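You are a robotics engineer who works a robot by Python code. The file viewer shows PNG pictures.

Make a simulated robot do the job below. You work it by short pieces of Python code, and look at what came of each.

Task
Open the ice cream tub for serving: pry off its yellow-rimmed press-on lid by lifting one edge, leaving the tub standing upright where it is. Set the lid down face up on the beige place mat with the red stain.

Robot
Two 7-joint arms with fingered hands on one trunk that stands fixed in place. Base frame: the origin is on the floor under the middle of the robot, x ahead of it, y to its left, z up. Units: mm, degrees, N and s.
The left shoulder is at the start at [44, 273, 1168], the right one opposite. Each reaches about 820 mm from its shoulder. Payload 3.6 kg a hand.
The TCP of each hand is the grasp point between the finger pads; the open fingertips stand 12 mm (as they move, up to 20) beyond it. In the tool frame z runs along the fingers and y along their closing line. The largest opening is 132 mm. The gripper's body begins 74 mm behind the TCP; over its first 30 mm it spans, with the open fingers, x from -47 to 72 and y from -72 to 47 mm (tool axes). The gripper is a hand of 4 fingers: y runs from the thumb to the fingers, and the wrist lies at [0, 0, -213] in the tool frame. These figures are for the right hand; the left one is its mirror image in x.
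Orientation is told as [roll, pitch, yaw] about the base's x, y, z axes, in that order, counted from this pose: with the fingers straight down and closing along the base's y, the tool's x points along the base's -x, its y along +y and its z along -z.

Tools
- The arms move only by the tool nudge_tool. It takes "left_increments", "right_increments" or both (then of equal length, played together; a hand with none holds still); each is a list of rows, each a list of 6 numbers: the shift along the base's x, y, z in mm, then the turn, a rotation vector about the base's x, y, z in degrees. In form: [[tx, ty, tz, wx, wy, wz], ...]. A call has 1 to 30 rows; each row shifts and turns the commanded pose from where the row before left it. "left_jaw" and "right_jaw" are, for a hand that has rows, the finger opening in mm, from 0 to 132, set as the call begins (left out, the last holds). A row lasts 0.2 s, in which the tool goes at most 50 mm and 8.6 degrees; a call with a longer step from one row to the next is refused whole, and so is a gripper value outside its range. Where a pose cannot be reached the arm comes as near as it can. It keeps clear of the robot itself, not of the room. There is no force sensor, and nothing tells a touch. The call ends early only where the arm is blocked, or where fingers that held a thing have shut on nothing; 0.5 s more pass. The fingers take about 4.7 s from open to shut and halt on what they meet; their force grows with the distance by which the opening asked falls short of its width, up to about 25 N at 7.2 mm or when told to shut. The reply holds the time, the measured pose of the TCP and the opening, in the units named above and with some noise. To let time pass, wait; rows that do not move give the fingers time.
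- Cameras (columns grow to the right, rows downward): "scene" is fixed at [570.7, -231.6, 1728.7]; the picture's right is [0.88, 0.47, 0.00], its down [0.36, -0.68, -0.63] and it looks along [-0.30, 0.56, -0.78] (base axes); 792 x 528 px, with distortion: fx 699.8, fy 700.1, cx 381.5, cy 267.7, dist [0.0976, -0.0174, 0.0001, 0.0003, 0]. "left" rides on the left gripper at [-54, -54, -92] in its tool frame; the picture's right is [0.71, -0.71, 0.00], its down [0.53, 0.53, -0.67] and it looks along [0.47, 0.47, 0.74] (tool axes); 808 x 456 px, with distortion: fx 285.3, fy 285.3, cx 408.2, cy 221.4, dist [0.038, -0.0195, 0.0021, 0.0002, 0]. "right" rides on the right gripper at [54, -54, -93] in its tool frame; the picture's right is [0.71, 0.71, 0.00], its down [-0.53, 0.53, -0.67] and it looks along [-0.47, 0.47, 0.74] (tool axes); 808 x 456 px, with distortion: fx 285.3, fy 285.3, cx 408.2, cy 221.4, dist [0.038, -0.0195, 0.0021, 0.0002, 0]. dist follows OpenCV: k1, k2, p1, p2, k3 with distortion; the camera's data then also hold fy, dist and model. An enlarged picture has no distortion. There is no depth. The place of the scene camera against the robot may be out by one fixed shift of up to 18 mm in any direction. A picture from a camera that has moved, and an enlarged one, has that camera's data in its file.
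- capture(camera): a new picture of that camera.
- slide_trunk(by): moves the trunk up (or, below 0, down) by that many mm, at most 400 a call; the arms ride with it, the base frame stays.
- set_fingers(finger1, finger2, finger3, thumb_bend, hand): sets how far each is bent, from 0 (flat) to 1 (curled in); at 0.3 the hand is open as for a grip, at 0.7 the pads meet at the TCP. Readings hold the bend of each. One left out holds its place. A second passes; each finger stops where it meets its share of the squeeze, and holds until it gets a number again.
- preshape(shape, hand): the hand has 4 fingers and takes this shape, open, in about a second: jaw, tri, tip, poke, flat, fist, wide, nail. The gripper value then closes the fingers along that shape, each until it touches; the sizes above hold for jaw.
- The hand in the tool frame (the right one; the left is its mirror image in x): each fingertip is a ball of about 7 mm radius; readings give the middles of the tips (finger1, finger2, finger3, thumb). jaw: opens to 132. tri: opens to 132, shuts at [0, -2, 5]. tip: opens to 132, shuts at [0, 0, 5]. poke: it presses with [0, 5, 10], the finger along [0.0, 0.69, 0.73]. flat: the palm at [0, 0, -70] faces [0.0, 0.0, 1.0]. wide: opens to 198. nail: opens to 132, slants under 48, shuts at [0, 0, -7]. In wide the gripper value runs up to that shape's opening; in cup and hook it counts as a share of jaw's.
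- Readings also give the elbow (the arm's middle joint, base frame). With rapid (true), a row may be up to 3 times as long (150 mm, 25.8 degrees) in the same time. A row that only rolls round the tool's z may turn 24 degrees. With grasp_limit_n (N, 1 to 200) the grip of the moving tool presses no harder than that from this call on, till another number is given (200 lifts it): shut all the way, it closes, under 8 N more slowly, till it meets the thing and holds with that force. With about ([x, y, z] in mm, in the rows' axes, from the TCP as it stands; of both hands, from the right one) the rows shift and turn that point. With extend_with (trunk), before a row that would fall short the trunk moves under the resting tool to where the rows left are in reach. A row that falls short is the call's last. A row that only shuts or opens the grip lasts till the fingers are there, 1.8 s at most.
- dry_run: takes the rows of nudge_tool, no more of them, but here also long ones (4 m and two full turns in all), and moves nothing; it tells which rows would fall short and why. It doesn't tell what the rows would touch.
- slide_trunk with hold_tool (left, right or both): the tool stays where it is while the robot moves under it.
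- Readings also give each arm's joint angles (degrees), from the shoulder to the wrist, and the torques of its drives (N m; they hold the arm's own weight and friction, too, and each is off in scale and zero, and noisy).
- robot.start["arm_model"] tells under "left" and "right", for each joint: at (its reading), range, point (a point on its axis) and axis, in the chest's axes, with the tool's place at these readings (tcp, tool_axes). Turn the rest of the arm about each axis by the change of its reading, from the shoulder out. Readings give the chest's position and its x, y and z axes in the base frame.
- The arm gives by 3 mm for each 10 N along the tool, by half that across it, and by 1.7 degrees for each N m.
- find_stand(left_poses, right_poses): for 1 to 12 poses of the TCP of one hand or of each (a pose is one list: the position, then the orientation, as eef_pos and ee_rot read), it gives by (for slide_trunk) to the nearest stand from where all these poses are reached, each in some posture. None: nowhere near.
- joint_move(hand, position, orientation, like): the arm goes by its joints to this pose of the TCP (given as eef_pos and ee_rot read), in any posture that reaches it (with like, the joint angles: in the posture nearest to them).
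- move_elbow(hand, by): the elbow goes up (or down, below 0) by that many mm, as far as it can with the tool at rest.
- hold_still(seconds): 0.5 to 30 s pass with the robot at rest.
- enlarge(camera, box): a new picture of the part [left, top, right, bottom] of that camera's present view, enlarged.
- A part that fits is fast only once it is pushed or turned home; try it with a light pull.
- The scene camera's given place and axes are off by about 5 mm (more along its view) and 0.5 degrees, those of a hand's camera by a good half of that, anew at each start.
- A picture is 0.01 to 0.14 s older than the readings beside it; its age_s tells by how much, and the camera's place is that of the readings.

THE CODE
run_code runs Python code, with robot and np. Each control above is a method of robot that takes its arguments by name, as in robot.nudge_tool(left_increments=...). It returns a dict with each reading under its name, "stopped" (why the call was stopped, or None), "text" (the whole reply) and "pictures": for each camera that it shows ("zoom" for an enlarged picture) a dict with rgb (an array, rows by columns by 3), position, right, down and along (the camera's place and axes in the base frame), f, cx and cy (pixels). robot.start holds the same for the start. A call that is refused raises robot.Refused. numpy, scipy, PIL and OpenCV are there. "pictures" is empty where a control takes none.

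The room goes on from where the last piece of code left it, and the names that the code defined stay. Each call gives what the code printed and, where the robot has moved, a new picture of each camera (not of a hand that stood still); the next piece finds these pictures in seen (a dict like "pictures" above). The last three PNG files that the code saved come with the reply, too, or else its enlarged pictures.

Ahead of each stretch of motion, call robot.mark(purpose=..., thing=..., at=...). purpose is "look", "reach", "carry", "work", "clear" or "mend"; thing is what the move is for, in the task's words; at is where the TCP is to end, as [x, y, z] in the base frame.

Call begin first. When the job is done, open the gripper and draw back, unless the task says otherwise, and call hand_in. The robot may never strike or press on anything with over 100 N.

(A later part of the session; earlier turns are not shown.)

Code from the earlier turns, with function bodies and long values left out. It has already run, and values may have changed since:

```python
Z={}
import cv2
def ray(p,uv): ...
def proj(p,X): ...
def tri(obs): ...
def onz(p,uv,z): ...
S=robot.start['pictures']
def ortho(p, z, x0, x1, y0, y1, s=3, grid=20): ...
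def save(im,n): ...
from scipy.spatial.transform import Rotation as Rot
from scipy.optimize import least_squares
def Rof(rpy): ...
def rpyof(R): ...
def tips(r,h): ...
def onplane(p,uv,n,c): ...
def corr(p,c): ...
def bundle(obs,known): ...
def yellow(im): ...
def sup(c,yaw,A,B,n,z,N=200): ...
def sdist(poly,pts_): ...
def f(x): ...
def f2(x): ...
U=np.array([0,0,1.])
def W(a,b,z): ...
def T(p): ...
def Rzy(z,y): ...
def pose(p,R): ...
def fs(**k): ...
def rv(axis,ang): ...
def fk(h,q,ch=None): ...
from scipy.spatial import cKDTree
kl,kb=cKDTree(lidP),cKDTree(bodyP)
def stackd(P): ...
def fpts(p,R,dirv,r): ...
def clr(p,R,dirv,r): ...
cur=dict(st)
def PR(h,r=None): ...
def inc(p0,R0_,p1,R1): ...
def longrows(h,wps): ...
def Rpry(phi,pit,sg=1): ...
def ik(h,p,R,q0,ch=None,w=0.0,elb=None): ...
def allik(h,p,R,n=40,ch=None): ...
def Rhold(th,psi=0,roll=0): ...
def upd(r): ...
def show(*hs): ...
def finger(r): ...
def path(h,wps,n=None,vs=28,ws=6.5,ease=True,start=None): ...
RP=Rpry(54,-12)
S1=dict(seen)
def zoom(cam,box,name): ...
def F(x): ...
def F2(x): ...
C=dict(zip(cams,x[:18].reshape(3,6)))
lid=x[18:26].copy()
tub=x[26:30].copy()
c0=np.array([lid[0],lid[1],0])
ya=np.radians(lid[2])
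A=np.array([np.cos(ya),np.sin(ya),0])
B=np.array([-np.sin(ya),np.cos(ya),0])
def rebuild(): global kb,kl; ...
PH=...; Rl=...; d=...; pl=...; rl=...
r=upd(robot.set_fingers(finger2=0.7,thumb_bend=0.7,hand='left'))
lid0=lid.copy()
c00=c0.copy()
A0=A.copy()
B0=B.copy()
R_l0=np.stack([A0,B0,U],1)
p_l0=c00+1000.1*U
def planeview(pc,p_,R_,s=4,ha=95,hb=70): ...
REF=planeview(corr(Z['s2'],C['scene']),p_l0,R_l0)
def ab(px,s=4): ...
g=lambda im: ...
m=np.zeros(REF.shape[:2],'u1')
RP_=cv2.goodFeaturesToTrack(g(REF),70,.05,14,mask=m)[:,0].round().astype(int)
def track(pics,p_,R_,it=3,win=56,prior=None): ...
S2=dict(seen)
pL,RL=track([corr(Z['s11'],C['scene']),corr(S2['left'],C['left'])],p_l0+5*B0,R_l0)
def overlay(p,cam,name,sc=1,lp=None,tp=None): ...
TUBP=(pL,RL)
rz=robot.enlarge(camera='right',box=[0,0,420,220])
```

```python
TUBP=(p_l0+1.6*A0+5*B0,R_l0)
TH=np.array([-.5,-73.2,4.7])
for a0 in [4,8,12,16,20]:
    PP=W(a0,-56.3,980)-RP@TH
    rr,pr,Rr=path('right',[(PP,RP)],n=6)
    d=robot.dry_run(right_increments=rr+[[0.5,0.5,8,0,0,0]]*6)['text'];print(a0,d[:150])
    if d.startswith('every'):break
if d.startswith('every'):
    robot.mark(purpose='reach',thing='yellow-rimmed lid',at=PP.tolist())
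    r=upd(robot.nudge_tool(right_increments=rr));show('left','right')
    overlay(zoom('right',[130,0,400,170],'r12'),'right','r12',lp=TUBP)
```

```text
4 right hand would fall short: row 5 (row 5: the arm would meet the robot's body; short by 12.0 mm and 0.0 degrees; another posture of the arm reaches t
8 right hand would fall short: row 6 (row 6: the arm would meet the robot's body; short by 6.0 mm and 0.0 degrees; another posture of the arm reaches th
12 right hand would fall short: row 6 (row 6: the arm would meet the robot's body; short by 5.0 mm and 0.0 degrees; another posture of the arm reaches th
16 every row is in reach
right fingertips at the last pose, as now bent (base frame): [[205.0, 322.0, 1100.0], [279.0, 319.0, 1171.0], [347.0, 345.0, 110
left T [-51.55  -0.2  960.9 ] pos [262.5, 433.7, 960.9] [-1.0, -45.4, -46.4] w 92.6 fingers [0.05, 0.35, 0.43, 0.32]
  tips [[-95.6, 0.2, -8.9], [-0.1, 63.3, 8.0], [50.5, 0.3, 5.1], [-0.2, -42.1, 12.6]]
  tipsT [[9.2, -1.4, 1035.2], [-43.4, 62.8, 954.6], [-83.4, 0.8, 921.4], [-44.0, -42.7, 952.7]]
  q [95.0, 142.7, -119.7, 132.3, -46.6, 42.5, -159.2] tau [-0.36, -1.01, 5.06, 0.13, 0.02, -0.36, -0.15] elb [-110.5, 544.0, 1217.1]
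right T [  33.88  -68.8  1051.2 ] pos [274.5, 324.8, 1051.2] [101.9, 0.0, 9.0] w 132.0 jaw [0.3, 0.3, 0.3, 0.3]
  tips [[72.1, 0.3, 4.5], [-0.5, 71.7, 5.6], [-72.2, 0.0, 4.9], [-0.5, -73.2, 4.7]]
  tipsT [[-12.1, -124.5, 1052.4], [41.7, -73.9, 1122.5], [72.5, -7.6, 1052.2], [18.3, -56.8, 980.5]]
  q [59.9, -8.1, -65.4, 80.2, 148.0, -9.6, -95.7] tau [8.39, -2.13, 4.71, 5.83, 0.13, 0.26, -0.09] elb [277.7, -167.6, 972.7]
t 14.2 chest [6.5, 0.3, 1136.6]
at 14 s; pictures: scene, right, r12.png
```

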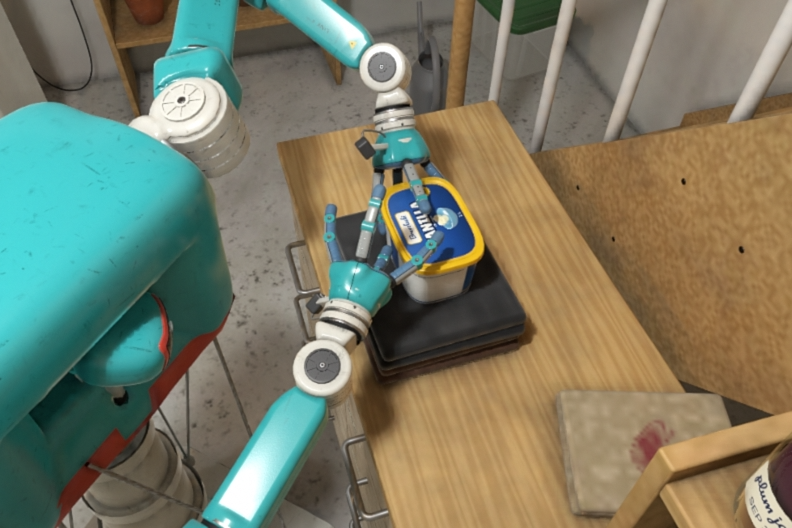

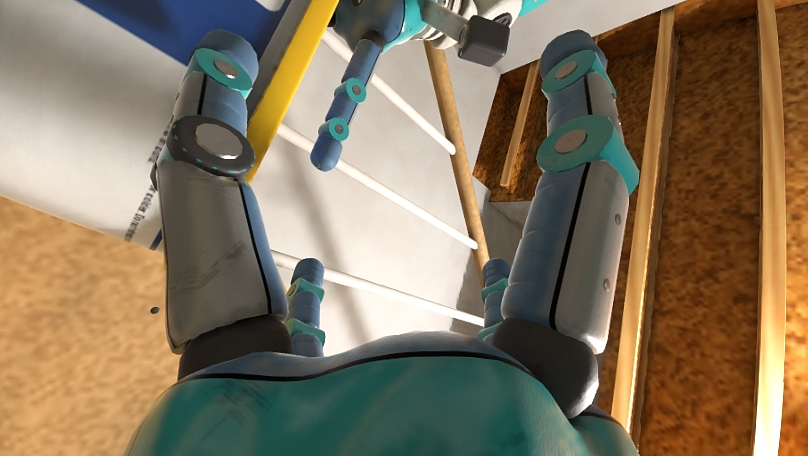

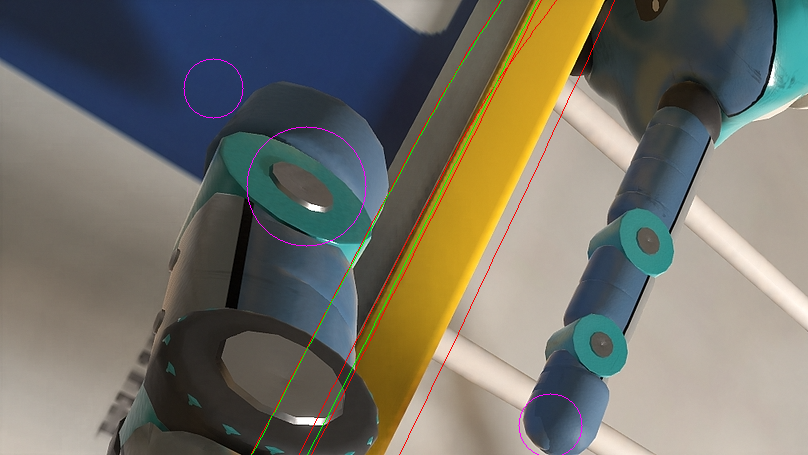

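```python
def look(box=[330,130,500,300]):
    global pL,RL
    ps=robot.enlarge(camera='scene',box=box)['pictures']['zoom'];rc=robot.capture(camera='left');pl_=rc['pictures']['left']
    pL,RL=track([corr(ps,C['scene']),corr(pl_,C['left'])],pL,RL)
    return ps,pl_,rc
ps,pl_,rc=look();print(rc['text']);print([k for k in rc])
TUBP=(pL-.57*A0-1.0*B0-.3*U,RL)
overlay(ps,'scene','s12',lp=TUBP);overlay(pl_,'left','l12',lp=TUBP);overlay(Z['r12'],'right','r12',lp=TUBP)
print('right thumb in tub frame',(tips(cur,'right')[3]-TUBP[0])@TUBP[1]);print((tips(cur,'left')-TUBP[0])@TUBP[1])
```

```text
matches [41, 52] med 0.051211274291643925 lid shift (a,b,z) [ 1.98 10.1  -0.51] rot (a,b,z) [0.43 0.35 1.52]
taken
['stopped', 'text', 'taken', 'pictures']
right thumb in tub frame [ 15.2  -66.46 -18.16]
[[  7.33 -10.41  36.05]
 [-43.09  54.5  -45.38]
 [-84.49  -6.62 -78.39]
 [-46.52 -50.94 -46.47]]
at 14 s; pictures: s12.png, l12.png, r12.png
```

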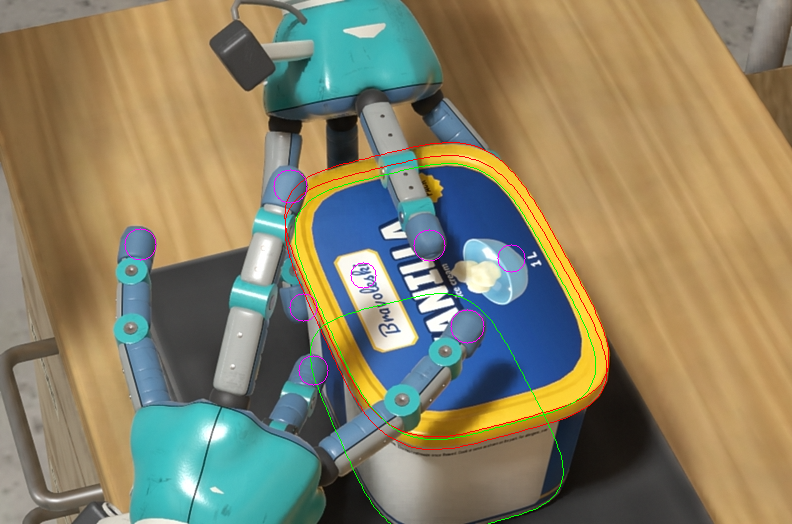

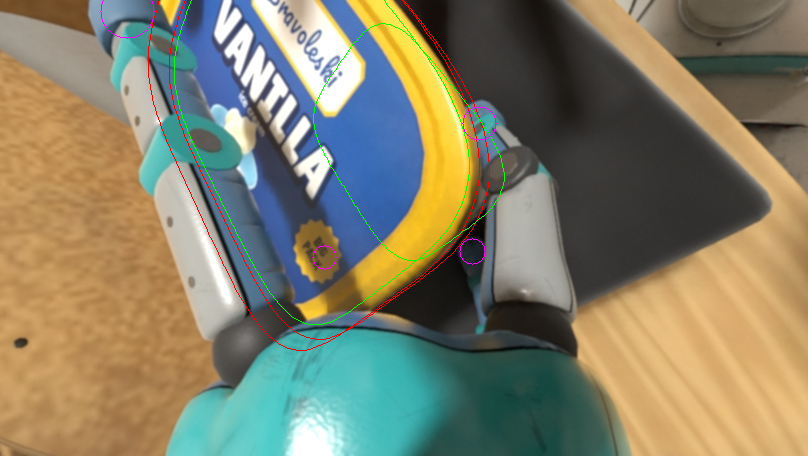

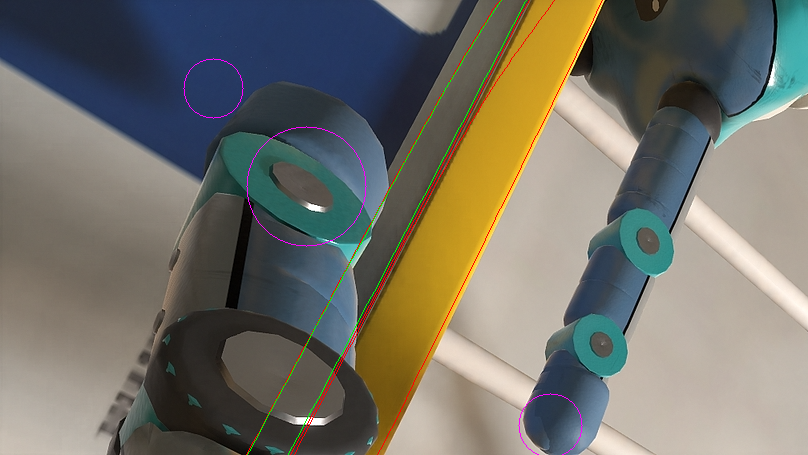

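```python
tauR0=np.array(cur['right_joint torques']);tauL1=np.array(cur['left_joint torques'])
def row(v,w=(0,0,0)): return [float(t) for t in list(v)+list(w)]
def force(h,tau0,pt):
    _,_,P,AX=fk(h,cur[h+'_joint angles'],(np.array(cur['chest position']),np.array(cur['chest axes']).T))
    J=np.cross(AX,(pt-P)/1000);f=np.linalg.lstsq(J,np.array(cur[h+'_joint torques'])-tau0,rcond=None)[0];return np.array([f@A,f@B,f@U])
for da in [0,3,6,9]:
    rows=[row(3*B+da*.6*A+.5*U),row(2.3*B+da*.4*A+1.5*U),row(3*U+.2*B),row(3*U+.2*B),row(2.5*U+.2*B),row(2.5*U+.2*B)]
    d=robot.dry_run(right_increments=rows+[row(6*U+1*B)]*5)['text'];print(da,d[:150])
    if d.startswith('every'):break
if d.startswith('every'):
    robot.mark(purpose='work',thing='yellow-rimmed lid',at=(PR('right')[0]+np.array(rows).sum(0)[:3]).tolist())
    r=upd(robot.nudge_tool(right_increments=rows));show('left','right')
    print('F right',force('right',tauR0,tips(cur,'right')[3]))
    ps,pl_,rc=look()
    overlay(zoom('right',[130,0,400,170],'r13'),'right','r13',lp=TUBP);overlay(ps,'scene','s13',lp=TUBP)
```

```text
0 every row is in reach
right fingertips at the last pose, as now bent (base frame): [[210.0, 327.0, 1095.0], [283.0, 323.0, 1166.0], [352.0, 350.0, 109
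left T [-51.55   0.08 960.9 ] pos [262.7, 433.9, 960.9] [-1.1, -45.4, -46.3] w 92.6 fingers [0.05, 0.35, 0.43, 0.32]
  tips [[-95.6, 0.2, -8.9], [-0.6, 64.2, 7.8], [50.5, 0.3, 5.1], [-0.2, -42.1, 12.6]]
  tipsT [[9.2, -1.0, 1035.2], [-43.2, 63.9, 955.0], [-83.4, 1.0, 921.4], [-44.0, -42.4, 952.8]]
  q [95.0, 142.8, -119.5, 132.3, -46.5, 42.6, -159.1] tau [-0.26, -1.33, 5.07, 0.28, -0.03, -0.2, -0.21] elb [-112.8, 542.1, 1216.9]
right T [  32.9  -63.  1062.7] pos [277.9, 329.6, 1062.7] [101.7, 0.1, 8.9] w 132.1 jaw [0.3, 0.3, 0.3, 0.28]
  tips [[72.1, 0.3, 4.5], [-0.5, 71.7, 5.6], [-72.2, 0.0, 4.9], [0.4, -75.6, 3.9]]
  tipsT [[-13.1, -118.7, 1064.0], [40.6, -67.8, 1134.0], [71.6, -1.9, 1063.6], [17.1, -52.1, 989.5]]
  q [63.7, -7.7, -66.0, 79.7, 158.3, -8.3, -102.4] tau [9.17, -2.37, 7.09, 6.14, 0.11, 0.14, -0.22] elb [287.6, -165.9, 990.9]
t 16.2 chest [7.0, 0.0, 1137.7]
F right [0.65 1.8  3.98]
matches [43, 52] med 0.07766413456119359 lid shift (a,b,z) [ 2.01 10.9  -0.61] rot (a,b,z) [0.14 0.34 1.79]
at 16 s; pictures: scene, right, r13.png, s13.png
```

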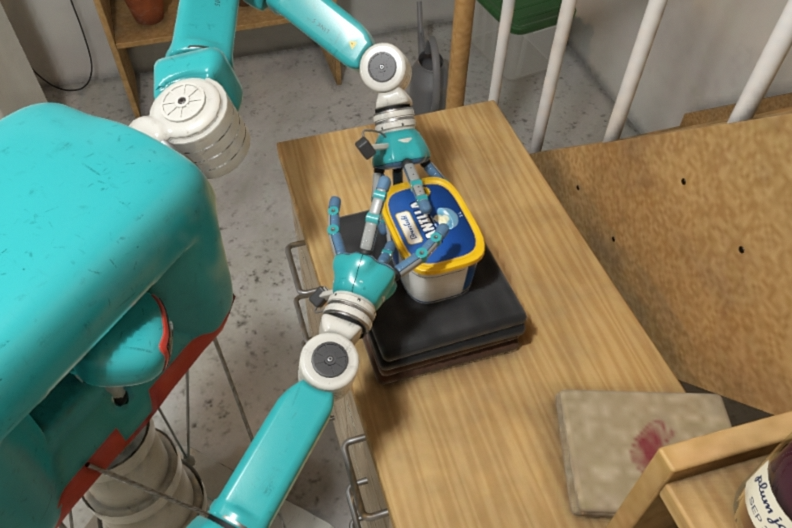

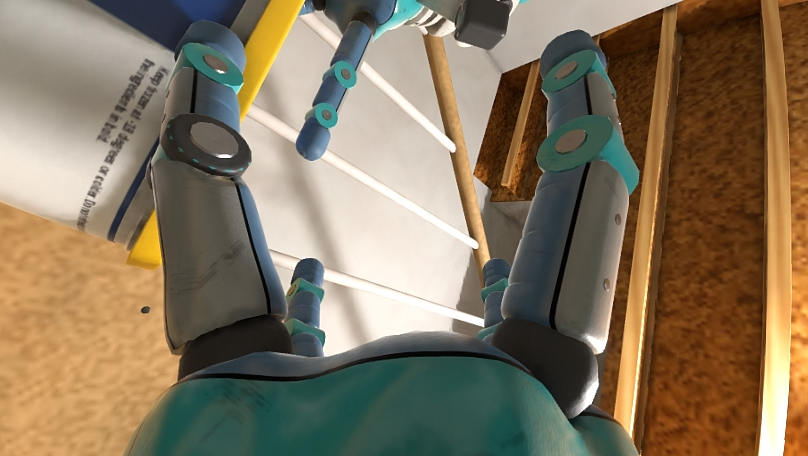

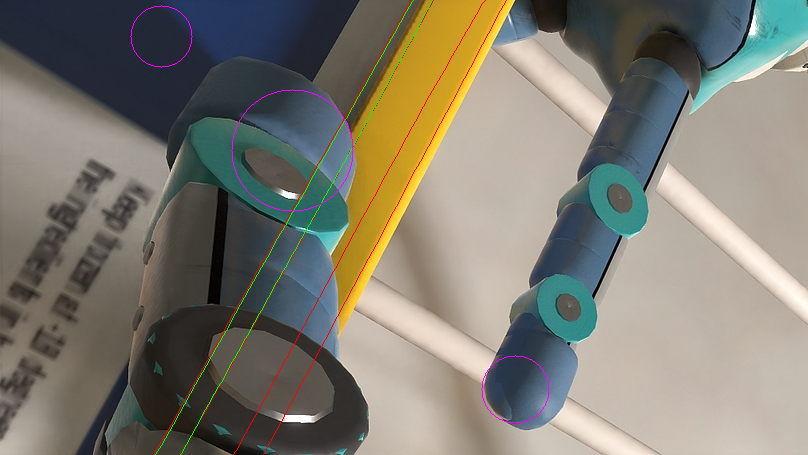

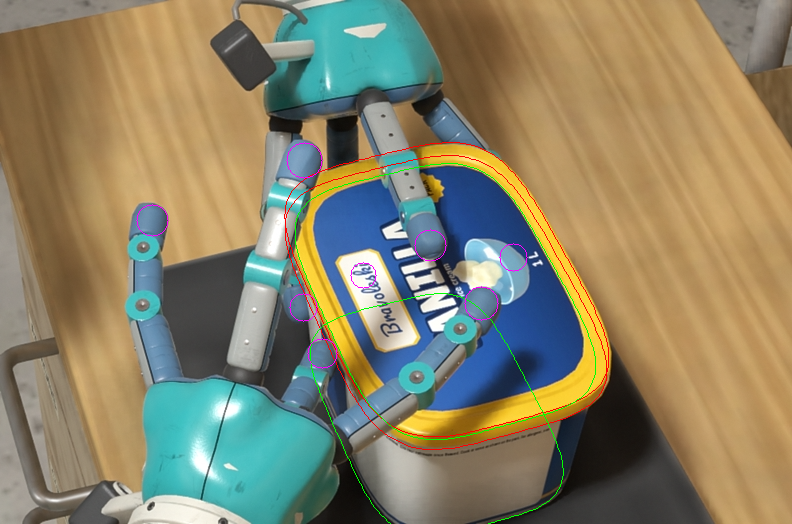

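```python
def pry(rows,purpose='work'):
    robot.mark(purpose=purpose,thing='yellow-rimmed lid',at=(PR('right')[0]+np.array(rows).sum(0)[:3]).tolist())
    r=upd(robot.nudge_tool(right_increments=rows));show('left','right')
    print('F right',force('right',tauR0,tips(cur,'right')[3]),'F left',force('left',tauL1,PR('left')[0]))
    ps,pl_,rc=look()
    print('right thumb in lid frame',(tips(cur,'right')[3]-(pL-.57*A0-1.0*B0-.3*U))@RL)
    zoom('right',[60,0,420,290],'r13');overlay(ps,'scene','s13',lp=TUBP);save(pl_['rgb'],'l13')
pry([row(2.5*U+.5*B)]*4)
```

```text
left T [-51.55  -0.06 960.9 ] pos [262.6, 433.8, 960.9] [-1.0, -45.1, -46.2] w 91.6 fingers [0.05, 0.34, 0.43, 0.32]
  tips [[-95.6, 0.2, -8.9], [0.0, 64.5, 7.2], [50.5, 0.3, 5.1], [0.4, -40.5, 12.9]]
  tipsT [[9.6, -1.0, 1034.9], [-44.2, 64.2, 955.0], [-83.6, 0.9, 921.5], [-44.1, -41.0, 952.0]]
  q [94.8, 142.7, -119.5, 132.4, -46.7, 42.4, -158.9] tau [-0.3, -1.29, 4.68, 0.37, 0.01, -0.29, -0.26] elb [-111.4, 541.6, 1217.6]
right T [  33.32  -59.89 1073.3 ] pos [280.4, 331.5, 1073.3] [101.8, 0.1, 8.9] w 131.3 jaw [0.3, 0.3, 0.3, 0.3]
  tips [[72.1, 0.3, 4.5], [-0.5, 71.7, 5.6], [-72.2, 0.0, 4.9], [0.4, -73.9, 4.7]]
  tipsT [[-12.7, -115.5, 1074.6], [41.1, -64.8, 1144.6], [72.0, 1.2, 1074.2], [17.1, -48.7, 1001.9]]
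  q [64.2, -8.1, -64.5, 79.9, 148.8, -8.3, -92.7] tau [7.93, -2.2, 5.72, 4.54, 0.13, 0.26, -0.19] elb [291.5, -161.4, 991.4]
t 17.5 chest [6.6, -0.2, 1138.4]
F right [-1.3   4.31 -0.07] F left [ 1.17 -0.11 -1.37]
matches [28, 39] med 0.13942136389226736 lid shift (a,b,z) [ 3.29 13.3   7.68] rot (a,b,z) [-7.68  1.93  2.15]
right thumb in lid frame [ 12.41 -60.22 -13.24]
at 18 s; pictures: scene, right, r13.png, s13.png, l13.png
```

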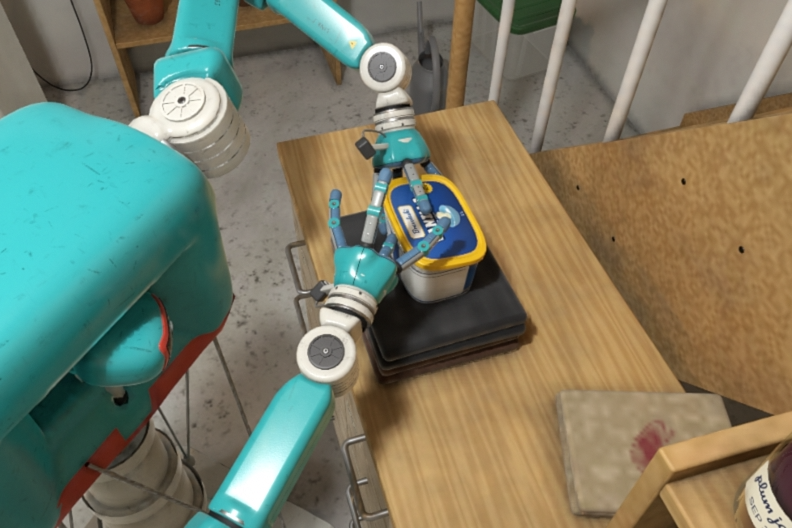

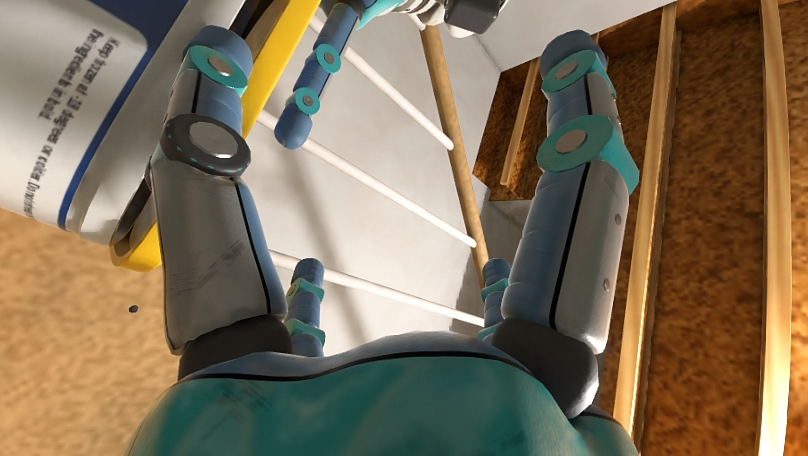

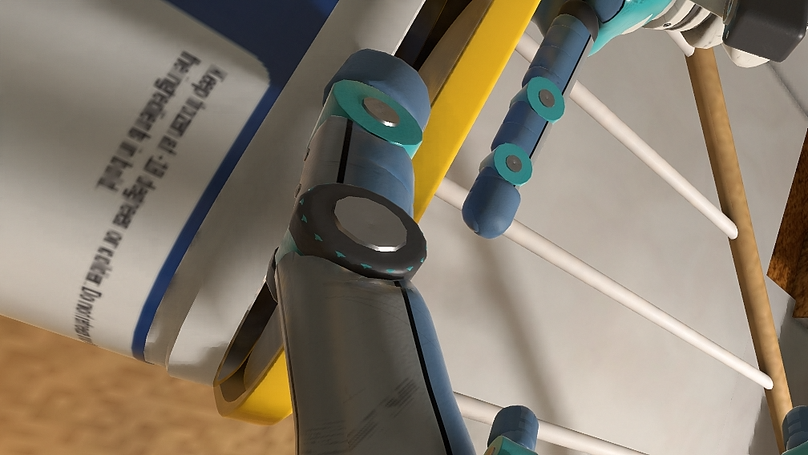

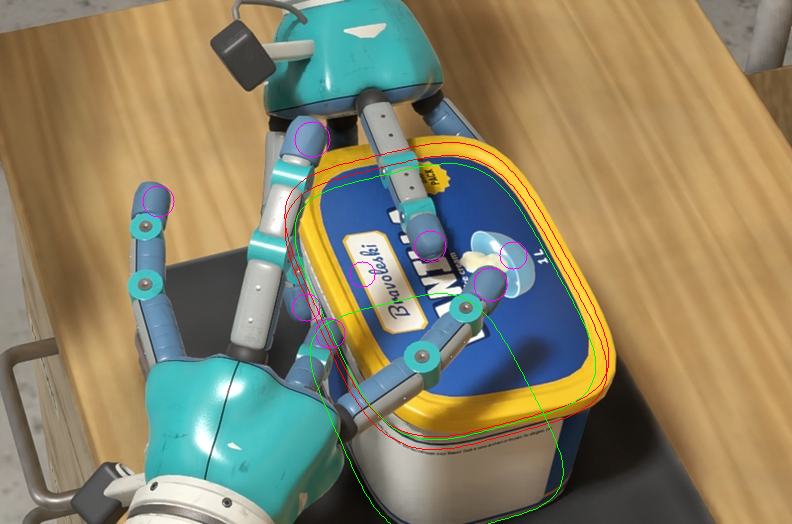

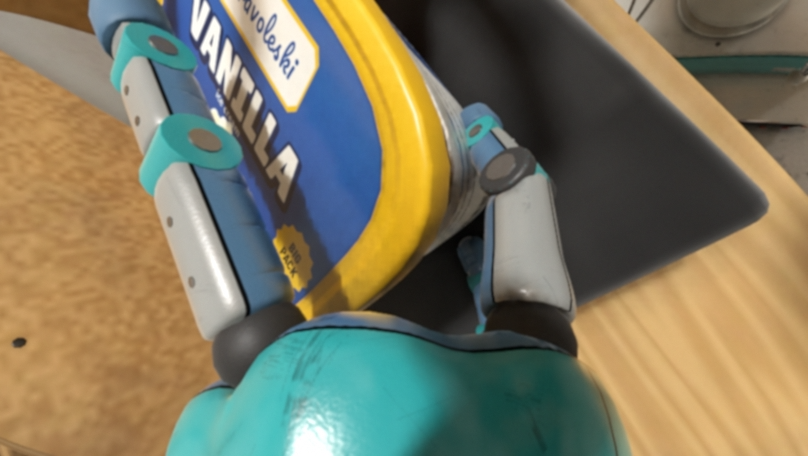

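```python
def lidpose(): return pL-.57*A0-1.0*B0-.3*U,RL
def grab(lp,a=-27,tau=15,z=-3.5,tz=6.5):
    p_,R_=lp;t=np.radians(90-tau)
    R=Rzy(R_[:,0]*np.cos(t)-R_[:,2]*np.sin(t),R_[:,1])
    return p_+a*R_[:,0]+z*R_[:,2]-tz*R[:,2],R
lidP0=(kl.data-p_l0)@R_l0;bodyP0=(kb.data-p_l0)@R_l0
def setobj(lp,tp):
    global kl,kb
    kl=cKDTree(lidP0@lp[1].T+lp[0]);kb=cKDTree(bodyP0@tp[1].T+tp[0])
TUBP=(p_l0+1.5*A0+11*B0,rv(U,np.radians(1.8))@R_l0)
setobj(lidpose(),TUBP)
def handpts(p,R,rs,mirror):
    out=[fpts(p,R,d,r)[0] for d,r in zip([[mirror,0,0],[0,1,0],[-mirror,0,0],[0,-1,0]],rs)]
    cam=p+(np.array([54*mirror,-54,-100])+np.array([[i,j,k] for i in(-8,8) for j in(-8,8) for k in (-8,8)]))@R.T
    return np.vstack(out+[cam])
PG,RG=grab(lidpose());print(T(PG),rpyof(RG))
P1,R1=grab(lidpose(),a=-50,tau=19,z=-2)
rl,pl,Rl=path('left',[(W(-55,9,972),Rhold(49,1)),(P1,R1)],n=9)
kr=cKDTree(handpts(*PR('right'),[73]*4,1))
for p,R in zip(pl,Rl): print(T(p).round(),[float(clr(p,R,d_,r).min().round(1)) for d_,r in [([0,1,0],73),([0,-1,0],73),([1,0,0],54),([-1,0,0],96)]],kr.query(handpts(p,R,[96,73,54,73],-1))[0].min().round())
print('grab',[float(clr(PG,RG,d_,r).min().round(1)) for d_,r in [([0,1,0],73),([0,-1,0],73),([1,0,0],96),([-1,0,0],96)]],kr.query(handpts(PG,RG,[96,73,96,73],-1))[0].min().round())
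# mat
ym=np.radians(27);RM=rv(U,ym);PM=np.array([682,300,855+10.])-5*RM[:,0]
PD,RD=grab((PM,RM))
print(robot.dry_run(left_increments=rl+[inc(P1,R1,PG,RG)])['text'])
print(fs(left_poses=[pose(PD,RD),pose(PD+60*U,RD)]),PD,PD-213*RD[:,2])
```

```text
[ -25.84   11.66 1011.26] [ -7.84 -12.8  -40.9 ]
[-52.  -0. 961.] [-0.7, 15.2, 3.4, 17.0] 58.0
[-53.   3. 964.] [-0.0, 12.8, 7.6, 19.5] 61.0
[-55.   9. 972.] [4.2, 7.6, 12.1, 25.0] 69.0
[-57.  15. 982.] [10.0, 2.9, 15.2, 30.5] 66.0
[-57.  18. 990.] [13.4, -0.9, 16.8, 34.1] 62.0
[-56.  18. 997.] [14.7, -1.8, 17.2, 36.1] 58.0
[ -55.   17. 1003.] [14.0, -0.3, 16.5, 36.6] 53.0
[ -52.   14. 1008.] [11.6, 3.4, 15.2, 36.2] 49.0
[ -50.   12. 1012.] [9.1, 6.6, 13.8, 35.4] 46.0
[ -49.   11. 1013.] [8.0, 8.0, 12.9, 35.0] 44.0
grab [6.0, 6.0, 21.3, 27.5] 35.0
every row is in reach
left fingertips at the last pose, as now bent (base frame): [[360.0, 365.0, 1041.0], [335.0, 470.0, 996.0], [254.0, 457.0, 995.0], [264.0, 392.0, 1004.0]]
by: -100.0 [651.99 284.71 867.78] [ 602.87  259.68 1073.52]
at 18 s; pictures: scene
```

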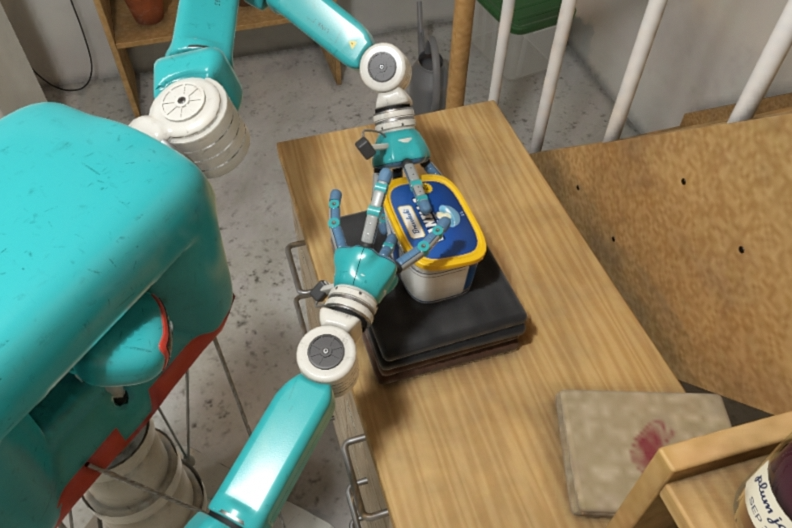

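```python
for a_,tau in [(-27,15),(-28,18),(-30,20)]:
    PG,RG=grab(lidpose(),a=a_,tau=tau);PD,RD=grab((PM,RM),a=a_,tau=tau)
    L=longrows('left',[(P1,R1),(PG,RG),(PG+60*U,RG),(PD+130*U-90*RM[:,0],RD),(PD+40*U,RD),(PD-4*U,RD)])
    Rr=[[0]*6,[0]*6,[0,-250,0,0,0,0],[0]*6,[0]*6,[0]*6]
    print(a_,tau,robot.dry_run(left_increments=L,right_increments=Rr)['text'][:260],fs(left_poses=[pose(PD,RD)]))
# shelf
sc=corr(Z['s3'],C['scene']);rc_=corr(S['right'],C['right'])
print('shelf front edge (right cam) on b-planes')
for uv in [(349,130),(330,190),(305,250)]:
    for z in [829,950,1100]: print(uv,T(onz(rc_,uv,z)).round())
o,d=ray(sc,(400,273))
for t in range(450,900,50): print(T(o+d*t).round(),proj(rc_,o+d*t).round())
```

```text
-27 15 every row is in reach
left fingertips at the last pose, as now bent (base frame): [[734.0, 326.0, 898.0], [626.0, 345.0, 857.0], [610.0, 264.0, 846.0], [675.0, 251.0, 851.0]]
right fingertips at the last pose, as now bent (base frame): [[208.0, 75.0, 1075.0],  by: -200.0
-28 18 every row is in reach
left fingertips at the last pose, as now bent (base frame): [[731.0, 324.0, 902.0], [625.0, 344.0, 857.0], [610.0, 264.0, 844.0], [674.0, 250.0, 851.0]]
right fingertips at the last pose, as now bent (base frame): [[208.0, 75.0, 1075.0],  by: -200.0
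-30 20 every row is in reach
left fingertips at the last pose, as now bent (base frame): [[728.0, 322.0, 905.0], [623.0, 343.0, 857.0], [609.0, 263.0, 842.0], [672.0, 249.0, 851.0]]
right fingertips at the last pose, as now bent (base frame): [[208.0, 75.0, 1075.0],  by: -200.0
shelf front edge (right cam) on b-planes
(349, 130) [430. -75. 829.]
(349, 130) [ 403. -129.  950.]
(349, 130) [ 369. -197. 1100.]
(330, 190) [477.  32. 829.]
(330, 190) [436. -55. 950.]
(330, 190) [ 385. -162. 1100.]
(305, 250) [556. 183. 829.]
(305, 250) [491.  50. 950.]
(305, 250) [ 410. -114. 1100.]
[ 496.  -43. 1335.] [[ 4563. -5896.]]
[ 482.  -20. 1292.] [[188. 565.]]
[ 468.    2. 1250.] [[180. 594.]]
[ 454.   25. 1207.] [[246. 502.]]
[ 440.   47. 1165.] [[293. 435.]]
[ 427.   70. 1123.] [[326. 389.]]
[ 413.   92. 1080.] [[349. 356.]]
[ 399.  115. 1038.] [[367. 331.]]
[385. 137. 995.] [[381. 311.]]
at 18 s; pictures: scene
```

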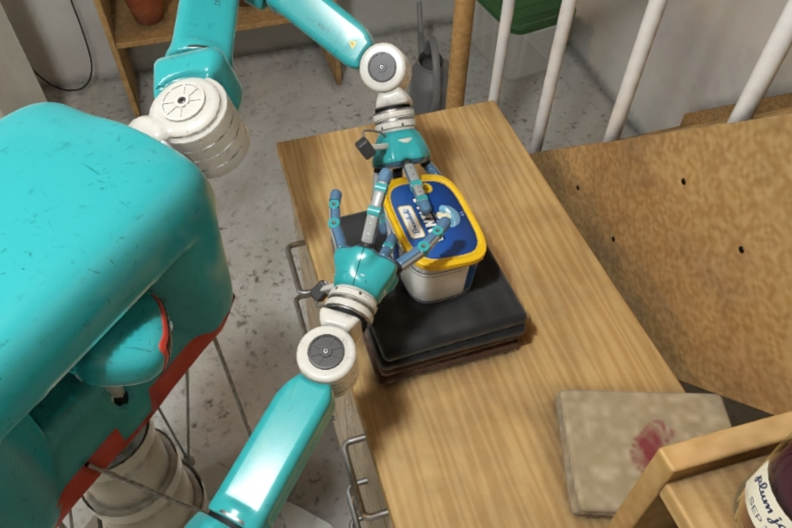

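```python
from scipy.spatial.transform import Slerp
P1,R1=grab(lidpose(),a=-50,tau=19,z=-2)
robot.mark(purpose='reach',thing='yellow-rimmed lid',at=grab(lidpose(),a=-28,tau=17)[0].tolist())
r=upd(robot.set_fingers(finger2=0.24,thumb_bend=0.28,hand='left'));show('left')
ps,pl_,rc=look()
setobj(lidpose(),TUBP)
P1,R1=grab(lidpose(),a=-50,tau=19,z=-2);t1=T(P1)
p0,R0_=PR('left');t0=T(p0)
sl=Slerp([0,1],Rot.from_matrix([R0_,R1]))
fr=[0,.06,.17,.32,.5,.68,.83,.94,1];fb=[0,.3,.65,.9,1,1,1,1,1];da=[0,-1.5,-4,-6,-6,-5,-3,-1,0]
pl=[W(t0[0]+(t1[0]-t0[0])*f+d_,t0[1]+(t1[1]-t0[1])*b_,t0[2]+(t1[2]-t0[2])*f) for f,b_,d_ in zip(fr,fb,da)];Rl=sl(fr).as_matrix()
rl=[inc(pl[i],Rl[i],pl[i+1],Rl[i+1]) for i in range(8)]
cl=np.array([[float(clr(p,R,d_,r).min().round(1)) for d_,r in [([0,1,0],77),([0,-1,0],73),([1,0,0],54),([-1,0,0],96)]] for p,R in zip(pl,Rl)]);print(cl)
d=robot.dry_run(left_increments=rl)['text'];print(d[:100])
if d.startswith('every') and cl[1:].min()>2 and cur['left_fingertips'][3][1]<-66:
    upd(robot.nudge_tool(left_increments=rl));show('left','right')
    ps,pl_,rc=look([330,110,510,300]);overlay(ps,'scene','s13',lp=lidpose())
```

```text
left T [-51.55  -0.06 960.9 ] pos [262.6, 433.8, 960.9] [-0.3, -45.1, -47.0] w 105.9 fingers [0.05, 0.23, 0.43, 0.3]
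  tips [[-95.6, 0.2, -8.9], [-0.2, 79.7, 1.5], [50.5, 0.3, 5.1], [-0.1, -71.5, 6.6]]
  tipsT [[9.6, -2.0, 1034.9], [-47.2, 79.5, 959.7], [-83.5, 1.4, 921.5], [-49.6, -71.7, 956.6]]
  q [94.7, 142.8, -119.4, 132.6, -47.1, 42.1, -159.0] tau [-0.65, -0.4, 4.81, 0.42, 0.32, -0.18, 0.04] elb [-110.8, 541.0, 1217.2]
t 18.5 chest [6.5, -0.3, 1138.3]
matches [27, 38] med 0.1409978759087725 lid shift (a,b,z) [ 3.   14.58  7.47] rot (a,b,z) [-8.37  0.74  2.92]
[[-1.7 15.6  3.4 16.5]
 [ 0.8 12.5  7.5 18.5]
 [ 3.9  8.5 12.7 21.6]
 [ 7.3  5.6 16.  25.1]
 [ 9.4  3.5 17.3 28.4]
 [10.5  3.6 17.3 31.2]
 [11.6  5.4 15.9 33.1]
 [12.   7.1 14.2 34.4]
 [12.1  8.  12.9 35. ]]
every row is in reach
left fingertips at the last pose, as now bent (base frame): [[343.0, 386.0, 10
at 19 s; pictures: scene, left, 167_zoom.png
```

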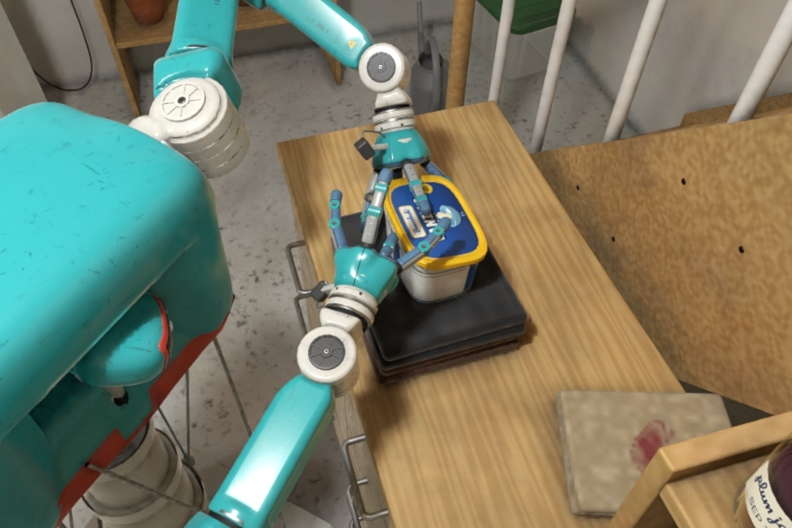

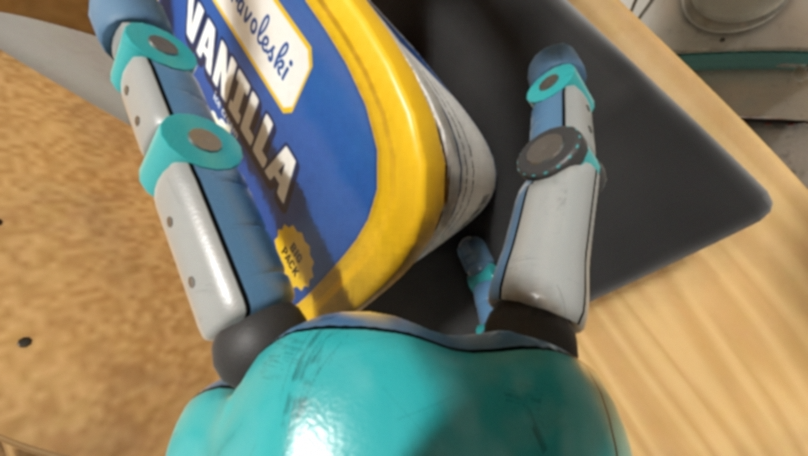

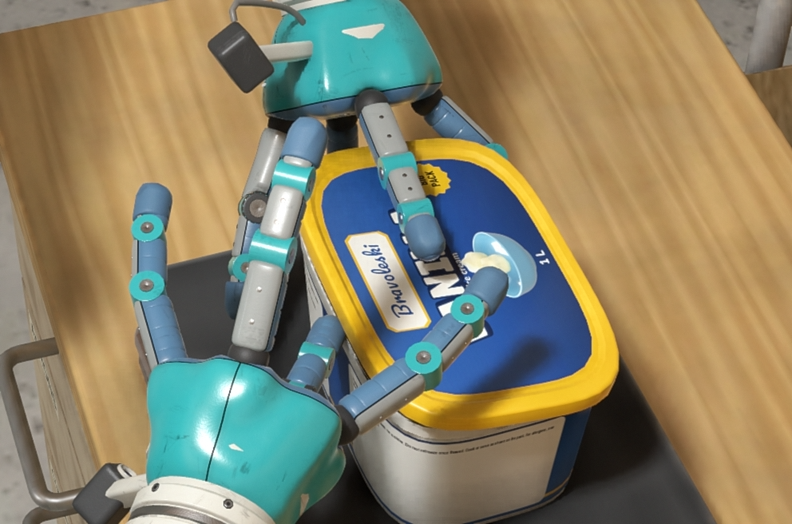

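```python
upd(robot.nudge_tool(left_increments=rl));show('left')
if not cur['stopped']:
    upd(robot.preshape(shape='tip',hand='left'));show('left','right')
ps,pl_,rc=look([330,110,510,300]);overlay(ps,'scene','s13',lp=lidpose())
lp=lidpose();print((tips(cur,'left')-lp[0])@lp[1])
```

```text
left T [ -49.41   13.8  1012.2 ] pos [273.9, 442.1, 1012.2] [-8.4, -17.9, -39.3] w 107.6 fingers [0.05, 0.24, 0.43, 0.23]
  tips [[-95.6, 0.2, -8.9], [-0.2, 79.1, 2.5], [50.5, 0.3, 5.1], [-0.6, -75.2, 4.5]]
  tipsT [[38.3, 24.0, 1049.9], [-52.6, 91.7, 998.9], [-95.6, 8.8, 991.8], [-43.5, -61.0, 1018.6]]
  q [83.6, 129.4, -86.3, 130.0, -57.7, 67.3, -118.8] tau [2.65, 2.28, 5.05, -0.98, 0.31, -0.09, -0.03] elb [-38.5, 561.0, 1257.3]
t 20.6 chest [6.7, -0.2, 1138.3]
left T [ -49.34   13.59 1012.3 ] pos [273.8, 441.9, 1012.3] [-8.4, -17.9, -39.3] w 131.7 tip [0.05, 0.3, 0.05, 0.3]
  tips [[-95.6, 0.2, -8.9], [-0.4, 72.4, 4.9], [96.4, 0.4, -8.8], [0.5, -72.1, 4.9]]
  tipsT [[38.4, 23.8, 1050.0], [-51.2, 84.7, 997.7], [-143.4, 6.0, 990.9], [-44.5, -58.3, 1017.6]]
  q [83.6, 129.4, -86.4, 130.1, -57.6, 67.2, -118.8] tau [2.14, 2.22, 4.9, -1.24, 0.22, -0.14, 0.03] elb [-41.4, 559.1, 1257.0]
right T [  33.61  -59.46 1073.  ] pos [280.9, 331.6, 1073.0] [101.9, 0.0, 9.0] w 132.0 jaw [0.3, 0.3, 0.3, 0.3]
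  tips [[72.1, 0.3, 4.5], [-0.5, 71.7, 5.6], [-72.2, 0.0, 4.9], [0.7, -71.5, 5.5]]
  tipsT [[-12.3, -115.2, 1074.2], [41.4, -64.5, 1144.3], [72.2, 1.7, 1074.0], [16.9, -48.2, 1004.2]]
  q [64.1, -8.2, -64.5, 79.7, 148.7, -8.4, -92.9] tau [8.26, -2.15, 5.19, 5.13, 0.06, 0.21, -0.15] elb [289.7, -156.8, 992.7]
t 21.5 chest [6.6, -0.2, 1138.3]
matches [51, 57] med 0.11198248569746348 lid shift (a,b,z) [ 2.57 18.44  5.71] rot (a,b,z) [-7.96 -0.32  2.06]
[[  36.69   -1.19   44.68]
 [ -50.79   69.48    2.03]
 [-145.81   -4.18  -14.89]
 [ -49.14  -75.01    1.83]]
at 21 s; pictures: scene, left, s13.png
```

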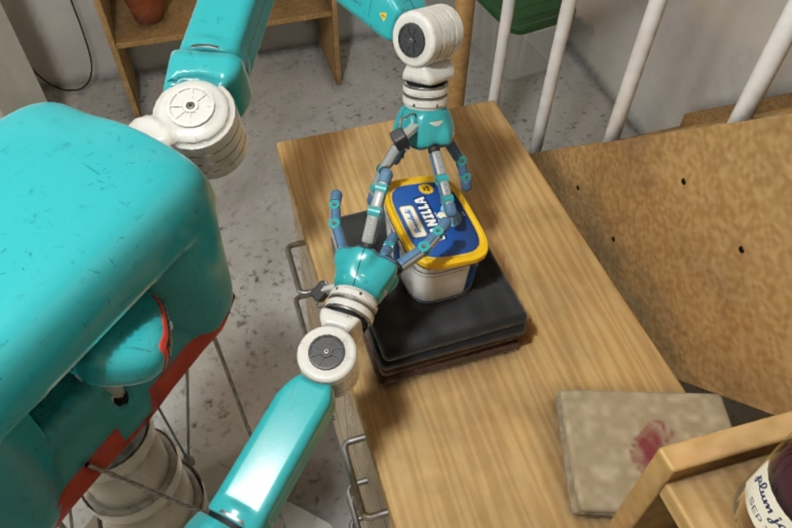

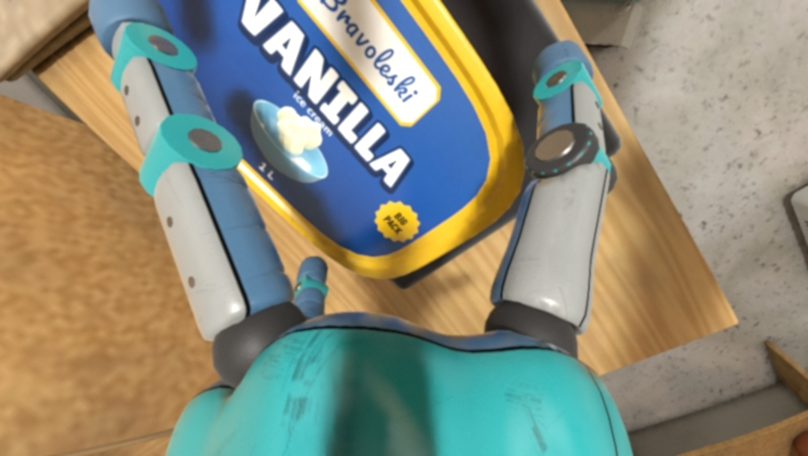

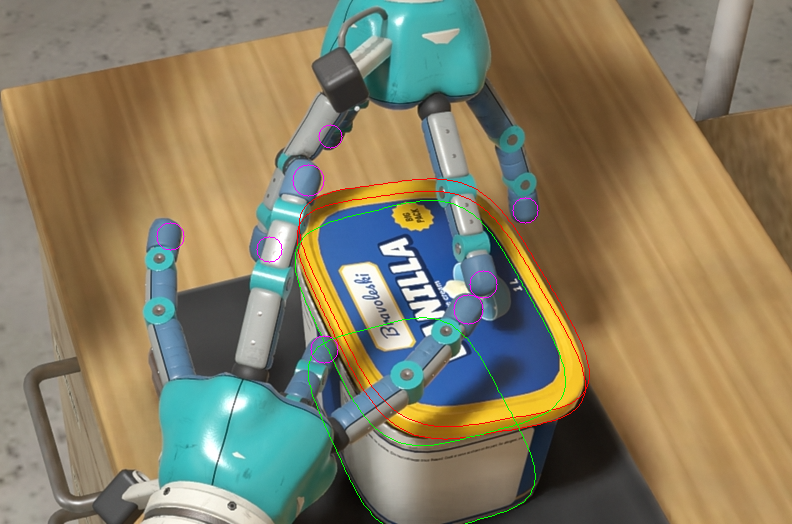

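```python
pa,Ra=track([corr(pl_,C['left'])],pL,RL)
pb,Rb=track([corr(ps,C['scene'])],p_l0+3*A0+14.6*B0+7.5*U,RL)
for nm,(p_,R_) in {'left':(pa,Ra),'scene':(pb,Rb)}.items(): print(nm,((tips(cur,'left')-p_)@R_).round(1).tolist())
zr=zoom('right',[60,0,420,290],'r14');overlay(zr,'right','r14',lp=(pb,Rb))
zl=zoom('left',[230,20,640,310],'l14');overlay(zl,'left','l14',lp=(pa,Ra))
overlay(ps,'scene','s14',lp=(pb,Rb))
```

```text
matches [57] med 0.005081078282543552 lid shift (a,b,z) [ 2.49 18.44  6.08] rot (a,b,z) [-7.45 -0.29  2.14]
matches [51] med 0.0036236230504755203 lid shift (a,b,z) [ 2.14 15.85  5.86] rot (a,b,z) [-8.13 -0.16  1.8 ]
left [[36.2, -1.7, 43.9], [-51.2, 68.7, 0.6], [-146.3, -5.0, -15.7], [-49.8, -75.8, 1.7]]
scene [[36.5, 0.5, 44.6], [-51.2, 70.9, 1.9], [-145.8, -3.1, -15.6], [-48.9, -73.6, 1.2]]
at 21 s; pictures: r14.png, l14.png, s14.png
```

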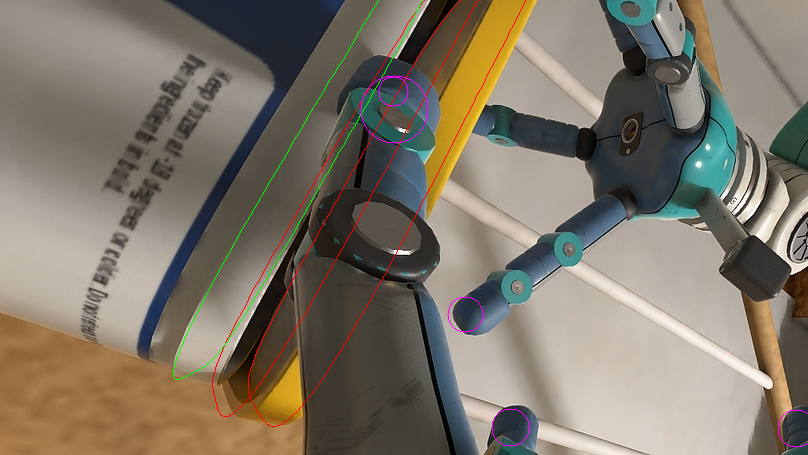

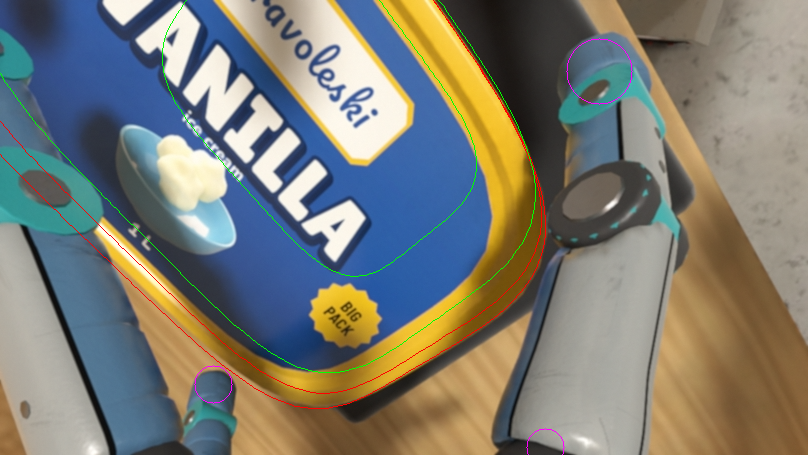

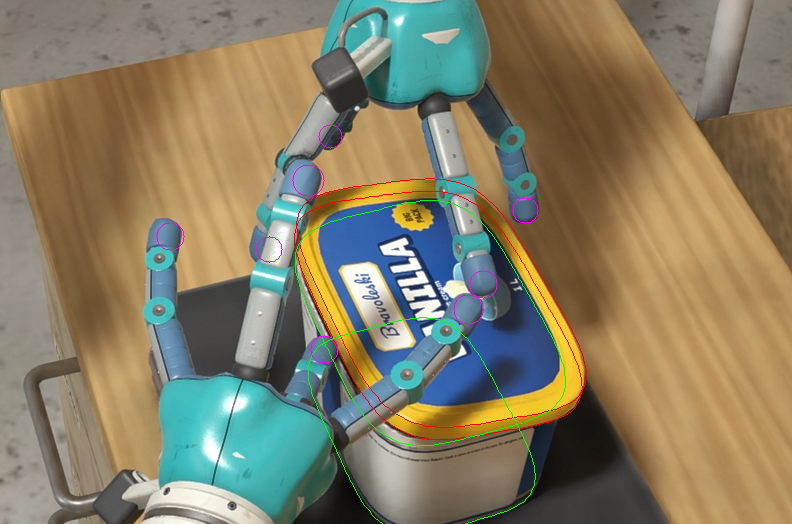

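```python
LP=((pa+pb)/2-0.3*B0,Rot.from_matrix([Ra,Rb]).mean().as_matrix())
PG,RG=grab(LP,a=-27,tau=17,z=-3.5,tz=6)
rl,pl,Rl=path('left',[(PG,RG)],n=3)
d=robot.dry_run(left_increments=rl)['text'];print(d[:100])
if d.startswith('every'):
    robot.mark(purpose='reach',thing='yellow-rimmed lid',at=PG.tolist())
    upd(robot.nudge_tool(left_increments=rl));tt=(tips(cur,'left')-LP[0])@LP[1];print(tt)
    if abs(tt[[1,3],2].mean()+2.6)<1.8:
        upd(robot.nudge_tool(left_increments=[[0]*6]*2,left_jaw=0,grasp_limit_n=14));show('left')
    ps,pl_,rc=look([330,110,510,300])
    pa,Ra=track([corr(pl_,C['left'])],pL,RL);print(((tips(cur,'left')-pa)@Ra).round(1).tolist())
    save(ps['rgb'],'s15')
```

```text
every row is in reach
left fingertips at the last pose, as now bent (base frame): [[360.0, 370.0, 10
[[  60.89   -0.39   37.66]
 [ -26.45   71.78   -2.72]
 [-123.01   -0.33  -17.52]
 [ -27.11  -72.72   -3.29]]
left T [ -26.15   15.54 1007.9 ] pos [291.6, 426.9, 1007.9] [-8.0, -16.6, -40.6] w 115.5 tip [0.15, 0.36, 0.16, 0.35]
  tips [[-85.7, 0.0, -0.5], [-0.1, 62.7, 6.3], [86.3, 0.2, -1.0], [-0.1, -64.6, 6.1]]
  tipsT [[55.6, 21.8, 1032.9], [-26.4, 76.9, 993.6], [-108.9, 9.6, 984.2], [-22.0, -49.1, 1010.8]]
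  q [83.0, 124.0, -84.7, 129.9, -60.0, 66.6, -114.2] tau [3.06, 2.22, 4.93, -1.09, 0.19, -0.15, 0.02] elb [-11.3, 568.3, 1256.9]
t 24.0 chest [6.7, -0.2, 1138.3]
matches [49, 64] med 0.0802380368246987 lid shift (a,b,z) [ 3.45 16.22  6.87] rot (a,b,z) [-8.28 -0.15  2.35]
matches [65] med 0.002731905016482319 lid shift (a,b,z) [ 3.58 16.57  6.14] rot (a,b,z) [-7.74 -0.46  2.21]
[[52.3, -0.3, 26.5], [-27.7, 62.6, -4.1], [-112.8, 0.3, -21.6], [-28.1, -64.7, -4.1]]
at 24 s; pictures: scene, left, s15.png
```

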